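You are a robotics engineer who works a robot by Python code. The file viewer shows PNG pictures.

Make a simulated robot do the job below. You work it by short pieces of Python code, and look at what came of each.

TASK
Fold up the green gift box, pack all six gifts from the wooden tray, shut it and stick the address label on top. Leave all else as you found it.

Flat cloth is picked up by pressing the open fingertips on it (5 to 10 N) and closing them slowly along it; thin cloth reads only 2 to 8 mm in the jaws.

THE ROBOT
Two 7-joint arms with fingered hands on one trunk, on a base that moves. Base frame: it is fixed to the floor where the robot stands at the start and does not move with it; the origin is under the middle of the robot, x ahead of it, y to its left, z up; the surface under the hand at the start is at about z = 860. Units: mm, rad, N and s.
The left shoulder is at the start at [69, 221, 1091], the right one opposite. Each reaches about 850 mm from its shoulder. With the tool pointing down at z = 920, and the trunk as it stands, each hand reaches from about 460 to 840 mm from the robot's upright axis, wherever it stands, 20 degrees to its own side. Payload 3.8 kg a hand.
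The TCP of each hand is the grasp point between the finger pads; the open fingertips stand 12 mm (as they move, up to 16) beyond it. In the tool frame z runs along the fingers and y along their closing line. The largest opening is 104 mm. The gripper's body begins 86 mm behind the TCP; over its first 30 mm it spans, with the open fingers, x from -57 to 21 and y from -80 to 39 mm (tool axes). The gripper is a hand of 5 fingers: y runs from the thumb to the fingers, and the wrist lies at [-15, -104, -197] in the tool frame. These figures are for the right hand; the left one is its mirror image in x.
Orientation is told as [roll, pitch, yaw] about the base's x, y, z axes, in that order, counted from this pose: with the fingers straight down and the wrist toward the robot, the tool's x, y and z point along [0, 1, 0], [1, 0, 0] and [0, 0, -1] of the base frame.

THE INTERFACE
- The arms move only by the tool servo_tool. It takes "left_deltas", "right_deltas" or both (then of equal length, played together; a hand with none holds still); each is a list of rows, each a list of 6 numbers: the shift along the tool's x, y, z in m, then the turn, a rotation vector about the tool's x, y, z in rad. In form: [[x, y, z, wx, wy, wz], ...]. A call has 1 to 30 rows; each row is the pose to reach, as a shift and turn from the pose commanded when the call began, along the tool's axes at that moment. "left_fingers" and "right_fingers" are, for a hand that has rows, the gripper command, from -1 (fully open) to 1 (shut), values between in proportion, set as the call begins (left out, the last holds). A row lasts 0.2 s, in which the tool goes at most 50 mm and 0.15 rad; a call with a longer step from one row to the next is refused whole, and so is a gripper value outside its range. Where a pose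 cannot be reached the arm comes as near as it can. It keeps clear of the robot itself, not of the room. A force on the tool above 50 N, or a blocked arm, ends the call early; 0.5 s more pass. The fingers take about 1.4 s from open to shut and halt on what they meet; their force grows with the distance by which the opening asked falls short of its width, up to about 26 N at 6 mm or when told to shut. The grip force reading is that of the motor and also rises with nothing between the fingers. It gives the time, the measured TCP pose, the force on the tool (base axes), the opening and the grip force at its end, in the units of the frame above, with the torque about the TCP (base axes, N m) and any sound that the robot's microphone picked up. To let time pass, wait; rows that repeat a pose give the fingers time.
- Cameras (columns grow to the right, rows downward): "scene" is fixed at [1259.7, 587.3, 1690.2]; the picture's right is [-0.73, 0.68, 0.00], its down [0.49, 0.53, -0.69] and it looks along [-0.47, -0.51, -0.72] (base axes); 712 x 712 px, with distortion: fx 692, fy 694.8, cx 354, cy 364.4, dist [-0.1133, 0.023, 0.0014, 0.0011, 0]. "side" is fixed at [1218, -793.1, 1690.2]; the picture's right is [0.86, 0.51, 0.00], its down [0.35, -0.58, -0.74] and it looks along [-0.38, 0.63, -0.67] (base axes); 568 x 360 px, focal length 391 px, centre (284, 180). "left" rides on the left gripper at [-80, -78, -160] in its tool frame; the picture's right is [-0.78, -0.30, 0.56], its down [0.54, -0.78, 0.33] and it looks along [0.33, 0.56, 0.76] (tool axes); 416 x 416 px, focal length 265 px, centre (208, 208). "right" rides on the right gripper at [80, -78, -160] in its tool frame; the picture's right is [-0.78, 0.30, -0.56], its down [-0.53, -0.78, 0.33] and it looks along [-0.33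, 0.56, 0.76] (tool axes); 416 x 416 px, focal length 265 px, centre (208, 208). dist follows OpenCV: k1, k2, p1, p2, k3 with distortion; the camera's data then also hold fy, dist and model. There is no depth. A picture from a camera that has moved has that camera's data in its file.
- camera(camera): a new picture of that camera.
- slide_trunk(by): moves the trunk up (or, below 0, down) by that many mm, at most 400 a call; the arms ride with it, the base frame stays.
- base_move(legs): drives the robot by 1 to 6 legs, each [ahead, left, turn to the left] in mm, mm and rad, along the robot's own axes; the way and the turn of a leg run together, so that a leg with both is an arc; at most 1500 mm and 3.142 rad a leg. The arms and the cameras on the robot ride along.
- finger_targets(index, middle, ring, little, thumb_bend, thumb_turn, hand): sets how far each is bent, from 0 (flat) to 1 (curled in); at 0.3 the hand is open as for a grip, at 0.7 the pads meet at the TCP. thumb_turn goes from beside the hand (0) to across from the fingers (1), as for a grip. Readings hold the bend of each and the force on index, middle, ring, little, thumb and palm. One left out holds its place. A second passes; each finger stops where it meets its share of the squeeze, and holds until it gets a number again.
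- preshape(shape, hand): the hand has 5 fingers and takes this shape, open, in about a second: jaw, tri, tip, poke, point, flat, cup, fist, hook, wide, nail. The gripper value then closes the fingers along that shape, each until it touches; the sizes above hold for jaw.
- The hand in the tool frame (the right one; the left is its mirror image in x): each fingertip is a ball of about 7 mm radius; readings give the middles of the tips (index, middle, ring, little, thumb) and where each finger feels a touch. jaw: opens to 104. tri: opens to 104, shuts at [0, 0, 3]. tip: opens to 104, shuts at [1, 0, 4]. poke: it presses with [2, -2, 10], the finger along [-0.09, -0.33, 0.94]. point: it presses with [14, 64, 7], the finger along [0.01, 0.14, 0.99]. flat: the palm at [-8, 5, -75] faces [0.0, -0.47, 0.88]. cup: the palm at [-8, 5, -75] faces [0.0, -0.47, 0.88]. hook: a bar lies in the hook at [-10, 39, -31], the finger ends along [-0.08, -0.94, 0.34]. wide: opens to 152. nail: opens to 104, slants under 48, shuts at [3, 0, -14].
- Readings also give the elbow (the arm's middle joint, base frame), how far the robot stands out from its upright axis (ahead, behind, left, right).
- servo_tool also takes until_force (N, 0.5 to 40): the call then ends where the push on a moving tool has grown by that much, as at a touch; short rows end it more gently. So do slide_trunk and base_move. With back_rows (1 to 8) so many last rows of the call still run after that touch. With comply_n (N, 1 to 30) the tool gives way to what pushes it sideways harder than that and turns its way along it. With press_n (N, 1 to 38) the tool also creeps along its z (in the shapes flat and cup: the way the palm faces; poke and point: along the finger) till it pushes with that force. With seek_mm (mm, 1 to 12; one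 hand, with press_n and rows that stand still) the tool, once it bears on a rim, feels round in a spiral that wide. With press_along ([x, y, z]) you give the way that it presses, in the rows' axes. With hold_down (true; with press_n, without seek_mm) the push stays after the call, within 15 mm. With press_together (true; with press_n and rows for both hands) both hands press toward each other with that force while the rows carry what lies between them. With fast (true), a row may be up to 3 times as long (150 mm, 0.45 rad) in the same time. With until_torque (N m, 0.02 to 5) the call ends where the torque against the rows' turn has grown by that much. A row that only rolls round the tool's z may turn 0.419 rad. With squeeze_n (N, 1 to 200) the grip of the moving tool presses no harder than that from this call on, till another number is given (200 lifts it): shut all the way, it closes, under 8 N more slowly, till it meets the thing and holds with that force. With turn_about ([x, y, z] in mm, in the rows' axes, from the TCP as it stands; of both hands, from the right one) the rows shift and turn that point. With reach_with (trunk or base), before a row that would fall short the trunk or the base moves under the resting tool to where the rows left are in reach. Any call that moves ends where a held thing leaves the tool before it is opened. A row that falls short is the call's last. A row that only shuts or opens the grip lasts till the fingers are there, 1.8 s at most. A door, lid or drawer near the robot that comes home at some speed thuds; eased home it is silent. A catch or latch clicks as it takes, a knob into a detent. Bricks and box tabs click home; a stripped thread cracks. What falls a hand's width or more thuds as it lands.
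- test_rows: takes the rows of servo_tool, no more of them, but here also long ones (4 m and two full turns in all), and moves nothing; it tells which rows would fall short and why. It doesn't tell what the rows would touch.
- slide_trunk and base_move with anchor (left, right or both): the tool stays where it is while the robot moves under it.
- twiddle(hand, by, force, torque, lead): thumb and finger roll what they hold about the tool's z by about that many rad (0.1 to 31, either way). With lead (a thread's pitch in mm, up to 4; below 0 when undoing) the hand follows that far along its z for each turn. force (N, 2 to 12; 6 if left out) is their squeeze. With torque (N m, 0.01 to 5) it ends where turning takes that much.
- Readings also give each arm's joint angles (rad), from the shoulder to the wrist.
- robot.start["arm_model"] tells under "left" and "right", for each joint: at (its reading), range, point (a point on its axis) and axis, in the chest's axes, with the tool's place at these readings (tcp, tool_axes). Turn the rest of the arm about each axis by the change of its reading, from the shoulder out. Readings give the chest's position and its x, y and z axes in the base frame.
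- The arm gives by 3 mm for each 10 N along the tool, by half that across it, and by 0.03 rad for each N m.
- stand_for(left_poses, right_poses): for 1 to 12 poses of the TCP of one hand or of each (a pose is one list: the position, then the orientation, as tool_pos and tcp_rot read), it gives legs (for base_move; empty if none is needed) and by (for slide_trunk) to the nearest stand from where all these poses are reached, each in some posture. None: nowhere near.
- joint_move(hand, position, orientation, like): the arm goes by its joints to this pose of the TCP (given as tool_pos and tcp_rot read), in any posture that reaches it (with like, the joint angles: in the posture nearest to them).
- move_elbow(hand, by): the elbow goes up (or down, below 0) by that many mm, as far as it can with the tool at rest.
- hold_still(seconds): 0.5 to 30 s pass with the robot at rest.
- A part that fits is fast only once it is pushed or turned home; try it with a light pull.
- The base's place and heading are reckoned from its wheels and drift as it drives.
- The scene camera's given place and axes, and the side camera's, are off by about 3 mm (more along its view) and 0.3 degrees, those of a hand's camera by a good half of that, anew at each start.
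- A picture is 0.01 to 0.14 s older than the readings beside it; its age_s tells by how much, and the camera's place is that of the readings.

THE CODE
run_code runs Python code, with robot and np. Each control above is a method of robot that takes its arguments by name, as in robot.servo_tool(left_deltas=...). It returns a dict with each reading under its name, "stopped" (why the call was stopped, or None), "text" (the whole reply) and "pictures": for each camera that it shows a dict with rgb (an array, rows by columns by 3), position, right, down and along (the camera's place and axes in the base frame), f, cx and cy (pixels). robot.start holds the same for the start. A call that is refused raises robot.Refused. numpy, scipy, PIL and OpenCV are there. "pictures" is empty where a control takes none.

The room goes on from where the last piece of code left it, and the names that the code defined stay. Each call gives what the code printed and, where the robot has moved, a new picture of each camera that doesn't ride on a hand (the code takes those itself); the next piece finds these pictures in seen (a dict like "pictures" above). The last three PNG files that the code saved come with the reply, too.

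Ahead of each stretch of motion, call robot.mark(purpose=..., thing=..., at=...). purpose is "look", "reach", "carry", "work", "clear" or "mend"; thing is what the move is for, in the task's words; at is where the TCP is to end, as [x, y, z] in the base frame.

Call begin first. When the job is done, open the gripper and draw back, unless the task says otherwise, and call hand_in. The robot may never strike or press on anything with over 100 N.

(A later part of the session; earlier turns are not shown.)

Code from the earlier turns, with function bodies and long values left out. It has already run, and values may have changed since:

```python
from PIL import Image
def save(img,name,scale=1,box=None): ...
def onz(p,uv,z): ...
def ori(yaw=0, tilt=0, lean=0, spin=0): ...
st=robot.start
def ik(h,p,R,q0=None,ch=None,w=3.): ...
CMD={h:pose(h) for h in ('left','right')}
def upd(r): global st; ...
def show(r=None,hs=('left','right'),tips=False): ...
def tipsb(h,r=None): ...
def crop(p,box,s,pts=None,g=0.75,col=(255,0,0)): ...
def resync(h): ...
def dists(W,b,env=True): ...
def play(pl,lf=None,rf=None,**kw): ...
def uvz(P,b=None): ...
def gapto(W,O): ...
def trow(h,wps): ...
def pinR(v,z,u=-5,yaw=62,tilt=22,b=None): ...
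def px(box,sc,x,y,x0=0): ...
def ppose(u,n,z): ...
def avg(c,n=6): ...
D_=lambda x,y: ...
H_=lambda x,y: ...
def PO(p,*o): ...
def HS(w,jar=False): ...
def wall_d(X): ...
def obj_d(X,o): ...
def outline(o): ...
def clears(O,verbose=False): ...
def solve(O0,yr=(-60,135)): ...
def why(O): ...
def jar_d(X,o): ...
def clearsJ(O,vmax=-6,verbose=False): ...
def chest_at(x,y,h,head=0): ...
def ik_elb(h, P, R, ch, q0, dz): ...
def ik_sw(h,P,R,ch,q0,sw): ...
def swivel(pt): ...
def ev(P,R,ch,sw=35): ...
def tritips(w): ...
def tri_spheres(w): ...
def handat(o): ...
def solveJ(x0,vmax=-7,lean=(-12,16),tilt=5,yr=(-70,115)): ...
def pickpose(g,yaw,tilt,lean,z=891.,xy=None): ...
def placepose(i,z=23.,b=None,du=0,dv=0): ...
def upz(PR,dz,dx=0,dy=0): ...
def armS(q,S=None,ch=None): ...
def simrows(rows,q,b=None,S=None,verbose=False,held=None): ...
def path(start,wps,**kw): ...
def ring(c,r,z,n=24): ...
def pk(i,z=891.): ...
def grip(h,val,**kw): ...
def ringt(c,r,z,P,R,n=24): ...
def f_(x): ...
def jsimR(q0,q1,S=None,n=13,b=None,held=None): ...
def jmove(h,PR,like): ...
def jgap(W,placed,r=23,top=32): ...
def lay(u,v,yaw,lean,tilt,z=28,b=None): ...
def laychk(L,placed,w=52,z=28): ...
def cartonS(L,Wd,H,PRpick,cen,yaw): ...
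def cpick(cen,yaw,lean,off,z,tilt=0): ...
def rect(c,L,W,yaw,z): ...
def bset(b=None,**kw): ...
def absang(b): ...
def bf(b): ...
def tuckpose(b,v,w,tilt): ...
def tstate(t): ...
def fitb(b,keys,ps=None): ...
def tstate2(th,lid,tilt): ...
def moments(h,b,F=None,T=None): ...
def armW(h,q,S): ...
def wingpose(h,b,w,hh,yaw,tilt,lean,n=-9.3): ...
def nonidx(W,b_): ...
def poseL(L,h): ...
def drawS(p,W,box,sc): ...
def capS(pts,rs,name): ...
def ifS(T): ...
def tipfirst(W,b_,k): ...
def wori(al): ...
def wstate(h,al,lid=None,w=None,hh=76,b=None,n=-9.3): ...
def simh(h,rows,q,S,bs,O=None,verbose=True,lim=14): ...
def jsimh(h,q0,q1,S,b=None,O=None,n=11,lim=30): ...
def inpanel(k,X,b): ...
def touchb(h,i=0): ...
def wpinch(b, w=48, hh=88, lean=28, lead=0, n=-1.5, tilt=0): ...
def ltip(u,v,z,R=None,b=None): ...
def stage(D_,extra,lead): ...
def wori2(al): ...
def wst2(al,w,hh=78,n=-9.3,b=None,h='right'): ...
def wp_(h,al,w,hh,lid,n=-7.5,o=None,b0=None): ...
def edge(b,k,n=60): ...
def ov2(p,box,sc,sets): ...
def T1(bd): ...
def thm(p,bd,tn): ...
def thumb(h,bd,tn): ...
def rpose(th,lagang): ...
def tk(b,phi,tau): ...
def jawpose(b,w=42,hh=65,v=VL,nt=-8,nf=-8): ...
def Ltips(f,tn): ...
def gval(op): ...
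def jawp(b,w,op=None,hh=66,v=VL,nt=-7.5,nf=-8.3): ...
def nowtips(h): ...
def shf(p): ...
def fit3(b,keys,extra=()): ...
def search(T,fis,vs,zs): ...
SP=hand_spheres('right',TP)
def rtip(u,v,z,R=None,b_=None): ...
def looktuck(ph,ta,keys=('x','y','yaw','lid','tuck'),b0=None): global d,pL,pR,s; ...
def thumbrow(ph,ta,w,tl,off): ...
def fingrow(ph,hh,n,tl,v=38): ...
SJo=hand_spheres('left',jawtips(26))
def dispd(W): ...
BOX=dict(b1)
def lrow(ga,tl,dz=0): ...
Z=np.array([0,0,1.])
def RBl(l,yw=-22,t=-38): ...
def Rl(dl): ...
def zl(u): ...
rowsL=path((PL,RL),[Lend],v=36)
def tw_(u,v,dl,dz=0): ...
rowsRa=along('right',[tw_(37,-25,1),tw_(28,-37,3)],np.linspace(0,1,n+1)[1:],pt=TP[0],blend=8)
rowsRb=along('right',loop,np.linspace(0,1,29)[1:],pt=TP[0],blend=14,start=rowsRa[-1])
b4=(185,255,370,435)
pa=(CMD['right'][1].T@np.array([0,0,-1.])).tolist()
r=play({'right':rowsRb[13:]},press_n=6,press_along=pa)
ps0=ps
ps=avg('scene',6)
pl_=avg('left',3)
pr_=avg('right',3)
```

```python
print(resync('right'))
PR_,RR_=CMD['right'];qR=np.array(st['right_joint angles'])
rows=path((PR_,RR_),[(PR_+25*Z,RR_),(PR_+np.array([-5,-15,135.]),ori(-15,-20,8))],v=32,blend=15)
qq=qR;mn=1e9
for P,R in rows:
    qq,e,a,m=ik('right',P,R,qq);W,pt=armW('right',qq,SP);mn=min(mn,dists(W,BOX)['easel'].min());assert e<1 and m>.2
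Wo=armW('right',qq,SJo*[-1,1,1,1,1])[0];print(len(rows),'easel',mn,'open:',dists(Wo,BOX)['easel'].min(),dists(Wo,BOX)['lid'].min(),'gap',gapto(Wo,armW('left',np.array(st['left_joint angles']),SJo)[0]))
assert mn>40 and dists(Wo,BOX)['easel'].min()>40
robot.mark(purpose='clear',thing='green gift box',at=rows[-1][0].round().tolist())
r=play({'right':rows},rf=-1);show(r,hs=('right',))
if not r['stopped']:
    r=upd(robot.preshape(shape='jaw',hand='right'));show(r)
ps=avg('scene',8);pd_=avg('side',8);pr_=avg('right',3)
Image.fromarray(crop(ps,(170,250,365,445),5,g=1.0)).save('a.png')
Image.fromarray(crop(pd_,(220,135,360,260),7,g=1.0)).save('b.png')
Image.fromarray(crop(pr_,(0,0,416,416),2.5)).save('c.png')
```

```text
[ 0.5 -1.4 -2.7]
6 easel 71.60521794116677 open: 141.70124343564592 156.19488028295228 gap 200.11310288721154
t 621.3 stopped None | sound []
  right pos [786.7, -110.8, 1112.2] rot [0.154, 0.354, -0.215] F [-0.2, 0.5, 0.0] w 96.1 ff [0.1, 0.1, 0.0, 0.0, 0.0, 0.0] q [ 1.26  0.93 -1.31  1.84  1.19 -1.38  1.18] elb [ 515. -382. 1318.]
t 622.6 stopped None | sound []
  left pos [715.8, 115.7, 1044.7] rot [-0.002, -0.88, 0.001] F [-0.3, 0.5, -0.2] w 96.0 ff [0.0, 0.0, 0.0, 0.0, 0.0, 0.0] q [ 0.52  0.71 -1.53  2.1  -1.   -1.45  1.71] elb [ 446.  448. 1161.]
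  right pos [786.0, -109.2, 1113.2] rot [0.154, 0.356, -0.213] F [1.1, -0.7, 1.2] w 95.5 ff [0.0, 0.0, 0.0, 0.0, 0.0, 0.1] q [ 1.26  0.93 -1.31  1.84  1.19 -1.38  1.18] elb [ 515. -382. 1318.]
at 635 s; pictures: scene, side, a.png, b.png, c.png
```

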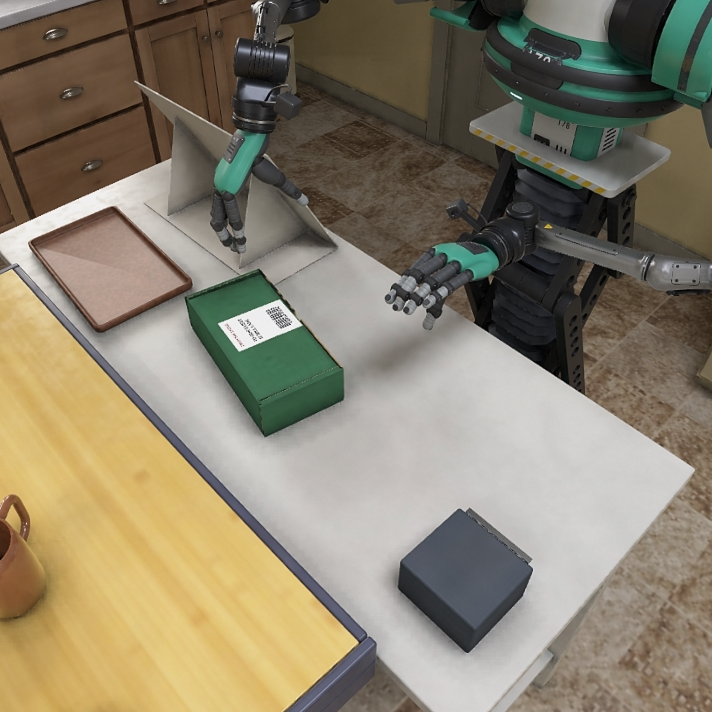

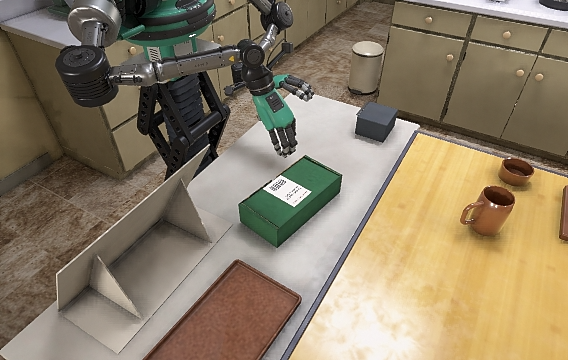

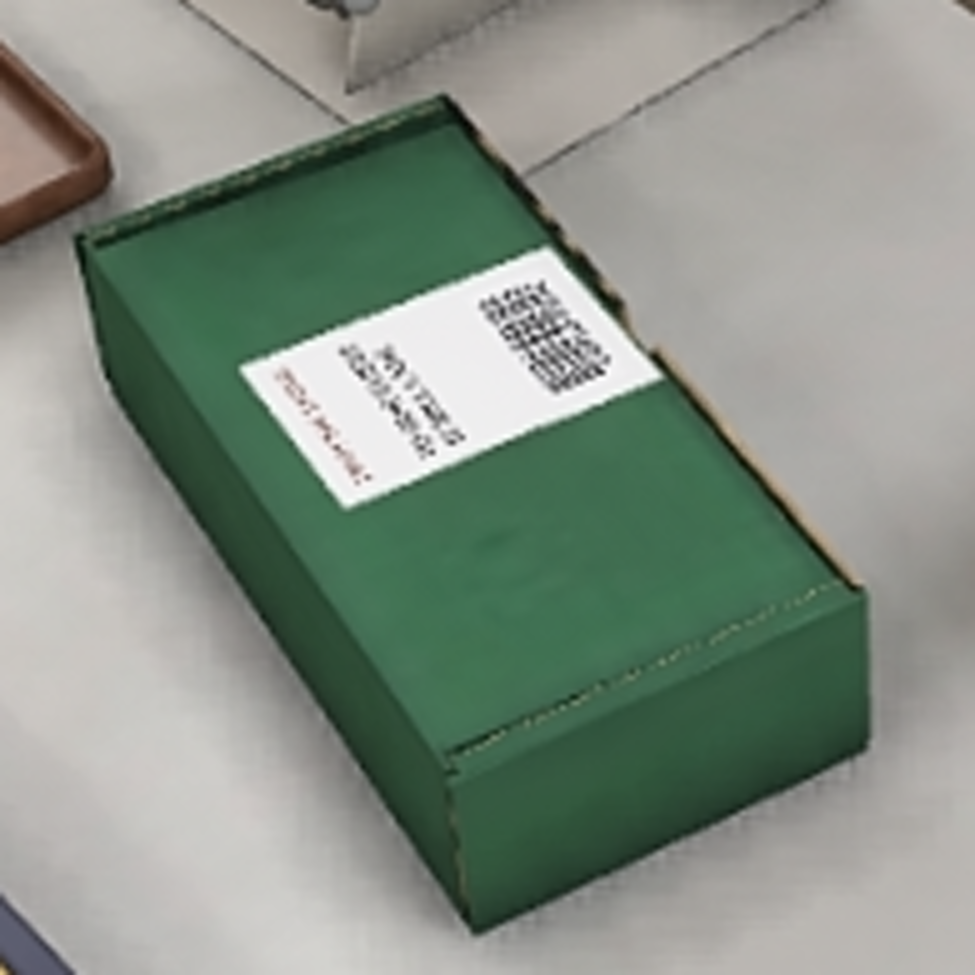

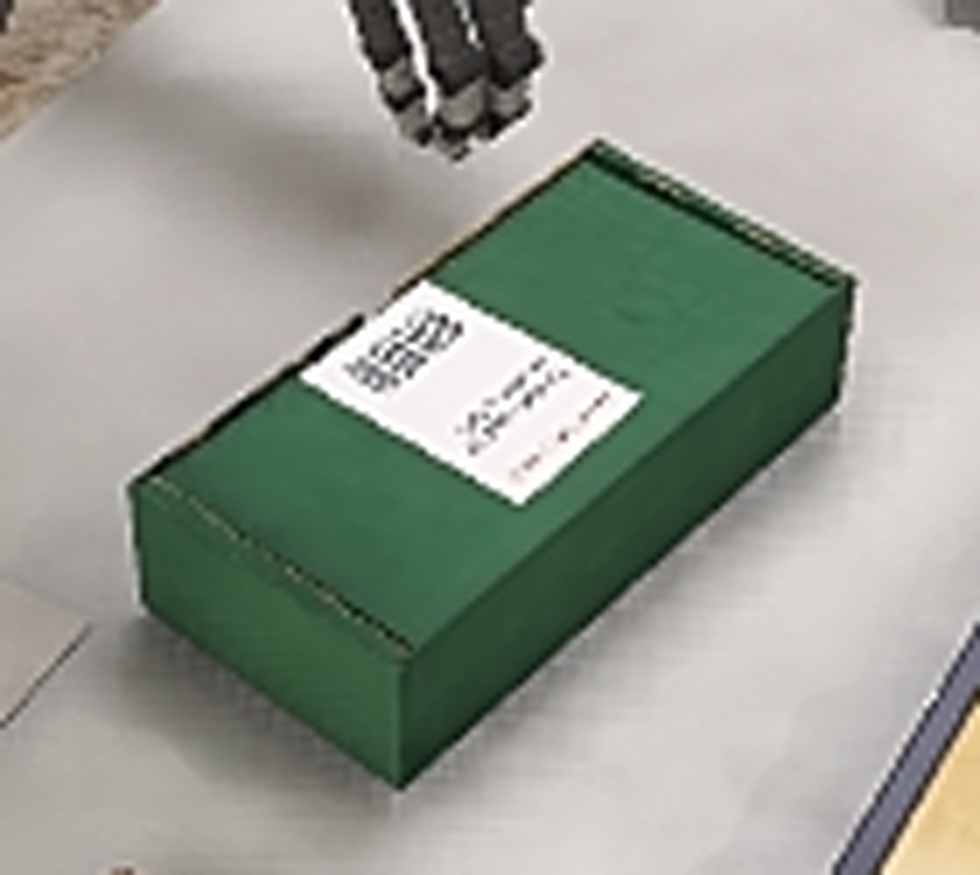

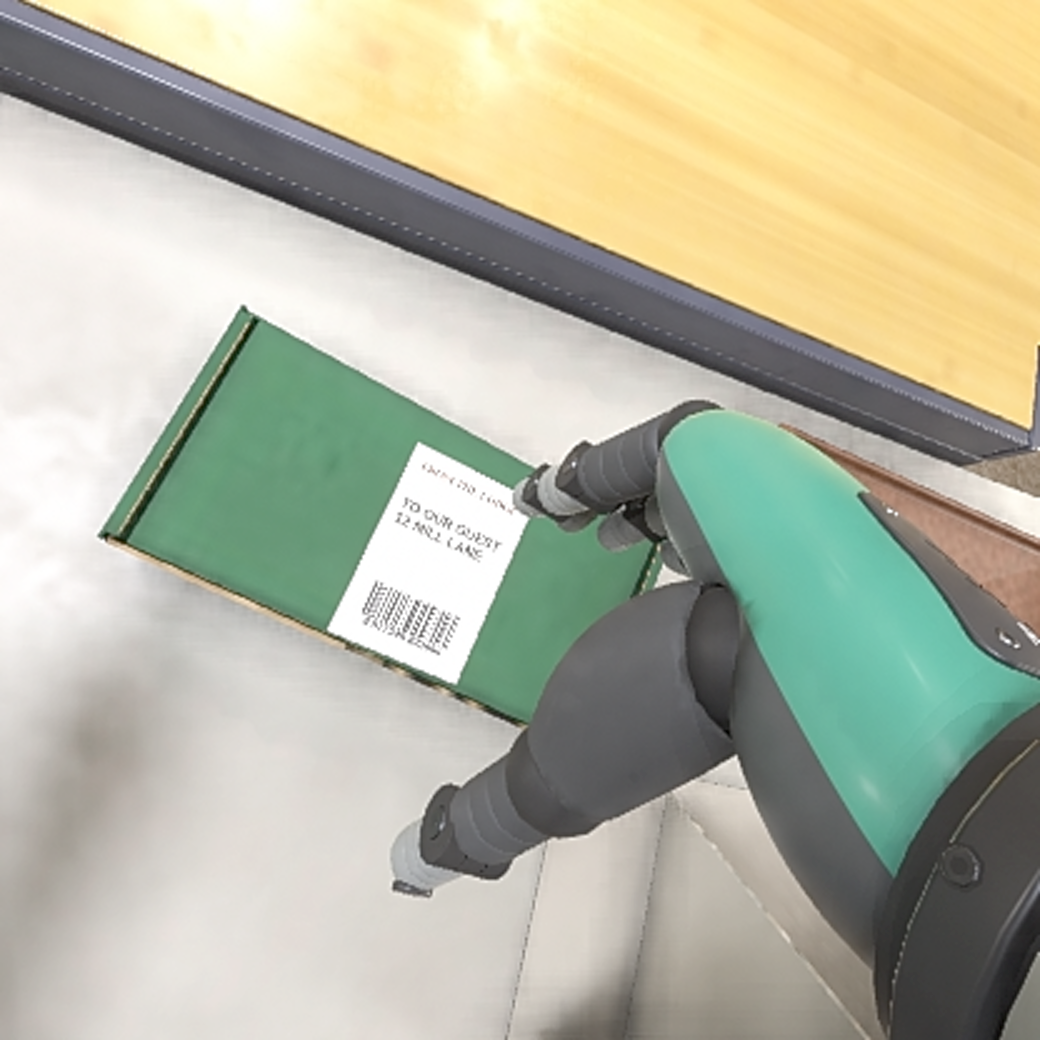

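```python
P0=robot.start['pictures']
A=P0['scene']['rgb'];B=ps['rgb']
Image.fromarray(np.hstack([A,B,((A.astype(int)+B)//2).astype(np.uint8)])).save('a.png')
A=P0['side']['rgb'];B=pd_['rgb']
save(np.vstack([np.hstack([A,B]),np.hstack([((A.astype(int)+B)//2).astype(np.uint8),np.clip(np.abs(A.astype(int)-B)*2,0,255).astype(np.uint8)])]),'b.png',1.5)
for nm,(x,y) in dict(farL=(345,510),frL=(665,377),frR=(548,243),farR=(238,365)).items():
    print(nm,onz(shf(ps),px((170,250,365,445),5,x,y),932.5).round(1))
```

```text
farL [883.4 -86.7 932.5]
frL [772.7 -65.3 932.5]
frR [ 759.7 -142.   932.5]
farR [ 870.1 -163.6  932.5]
at 635 s; pictures: b.png
```

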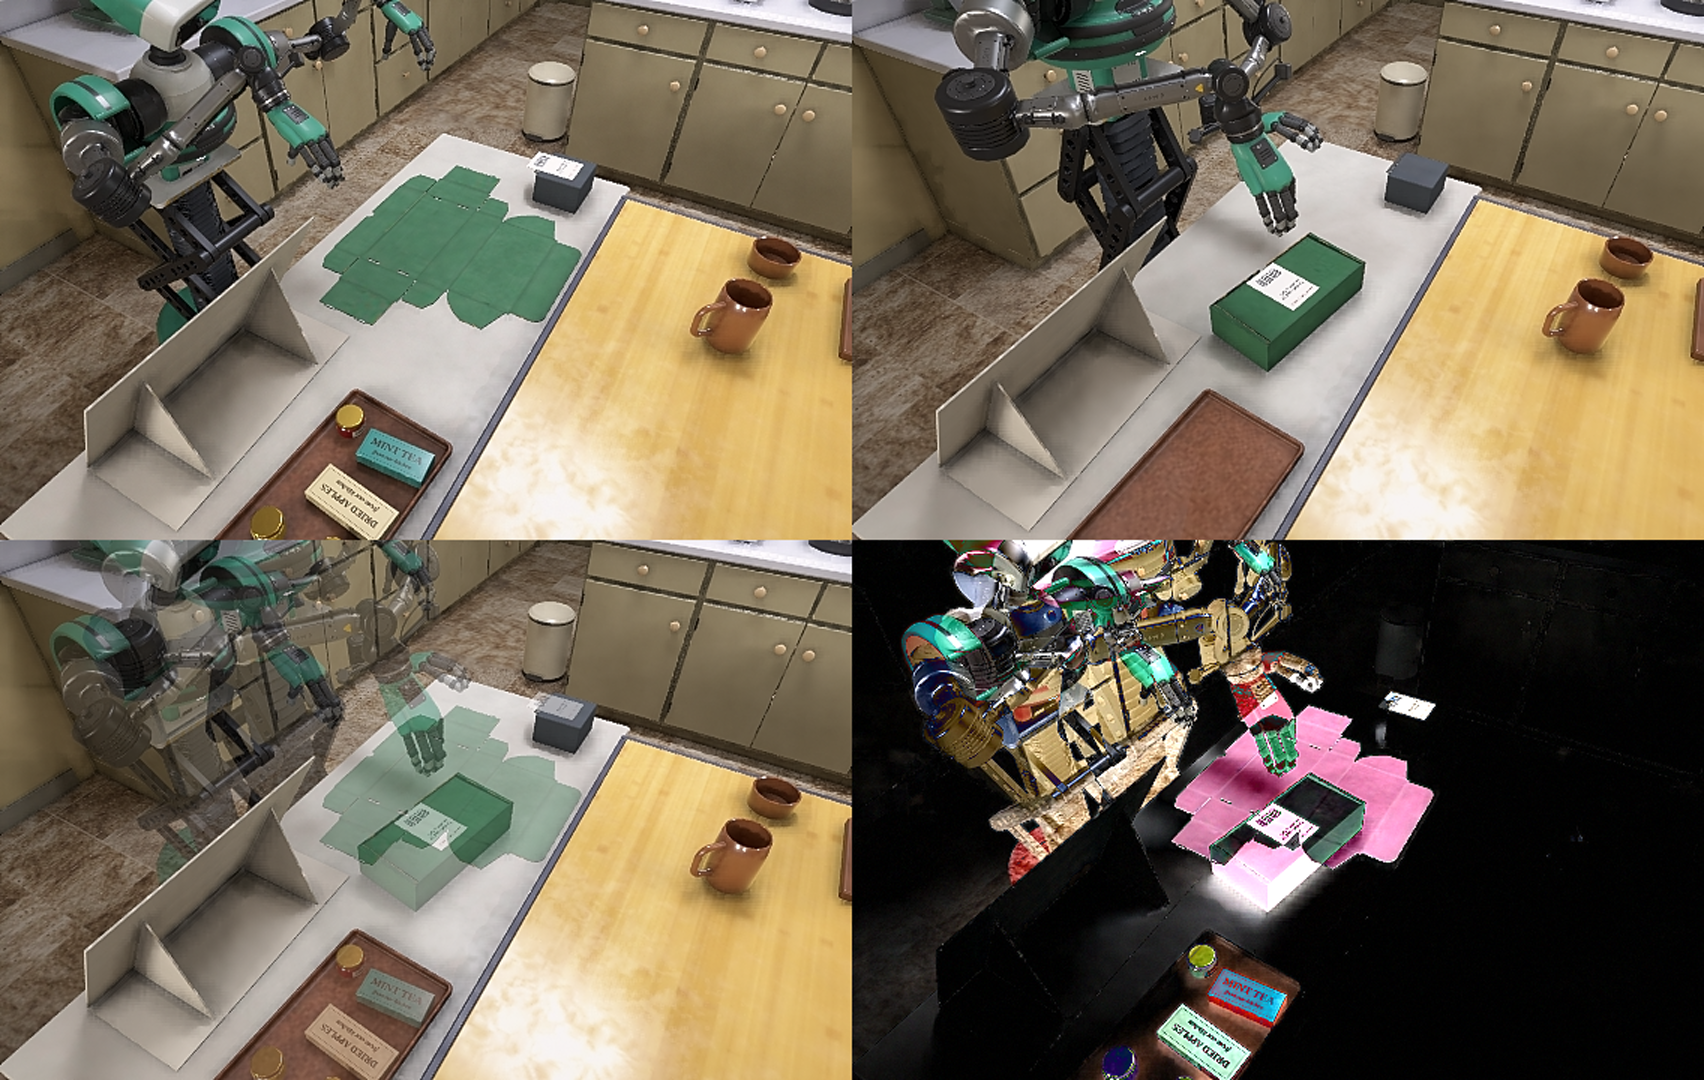

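Request:
hand_in()

```text
Handed in.
```

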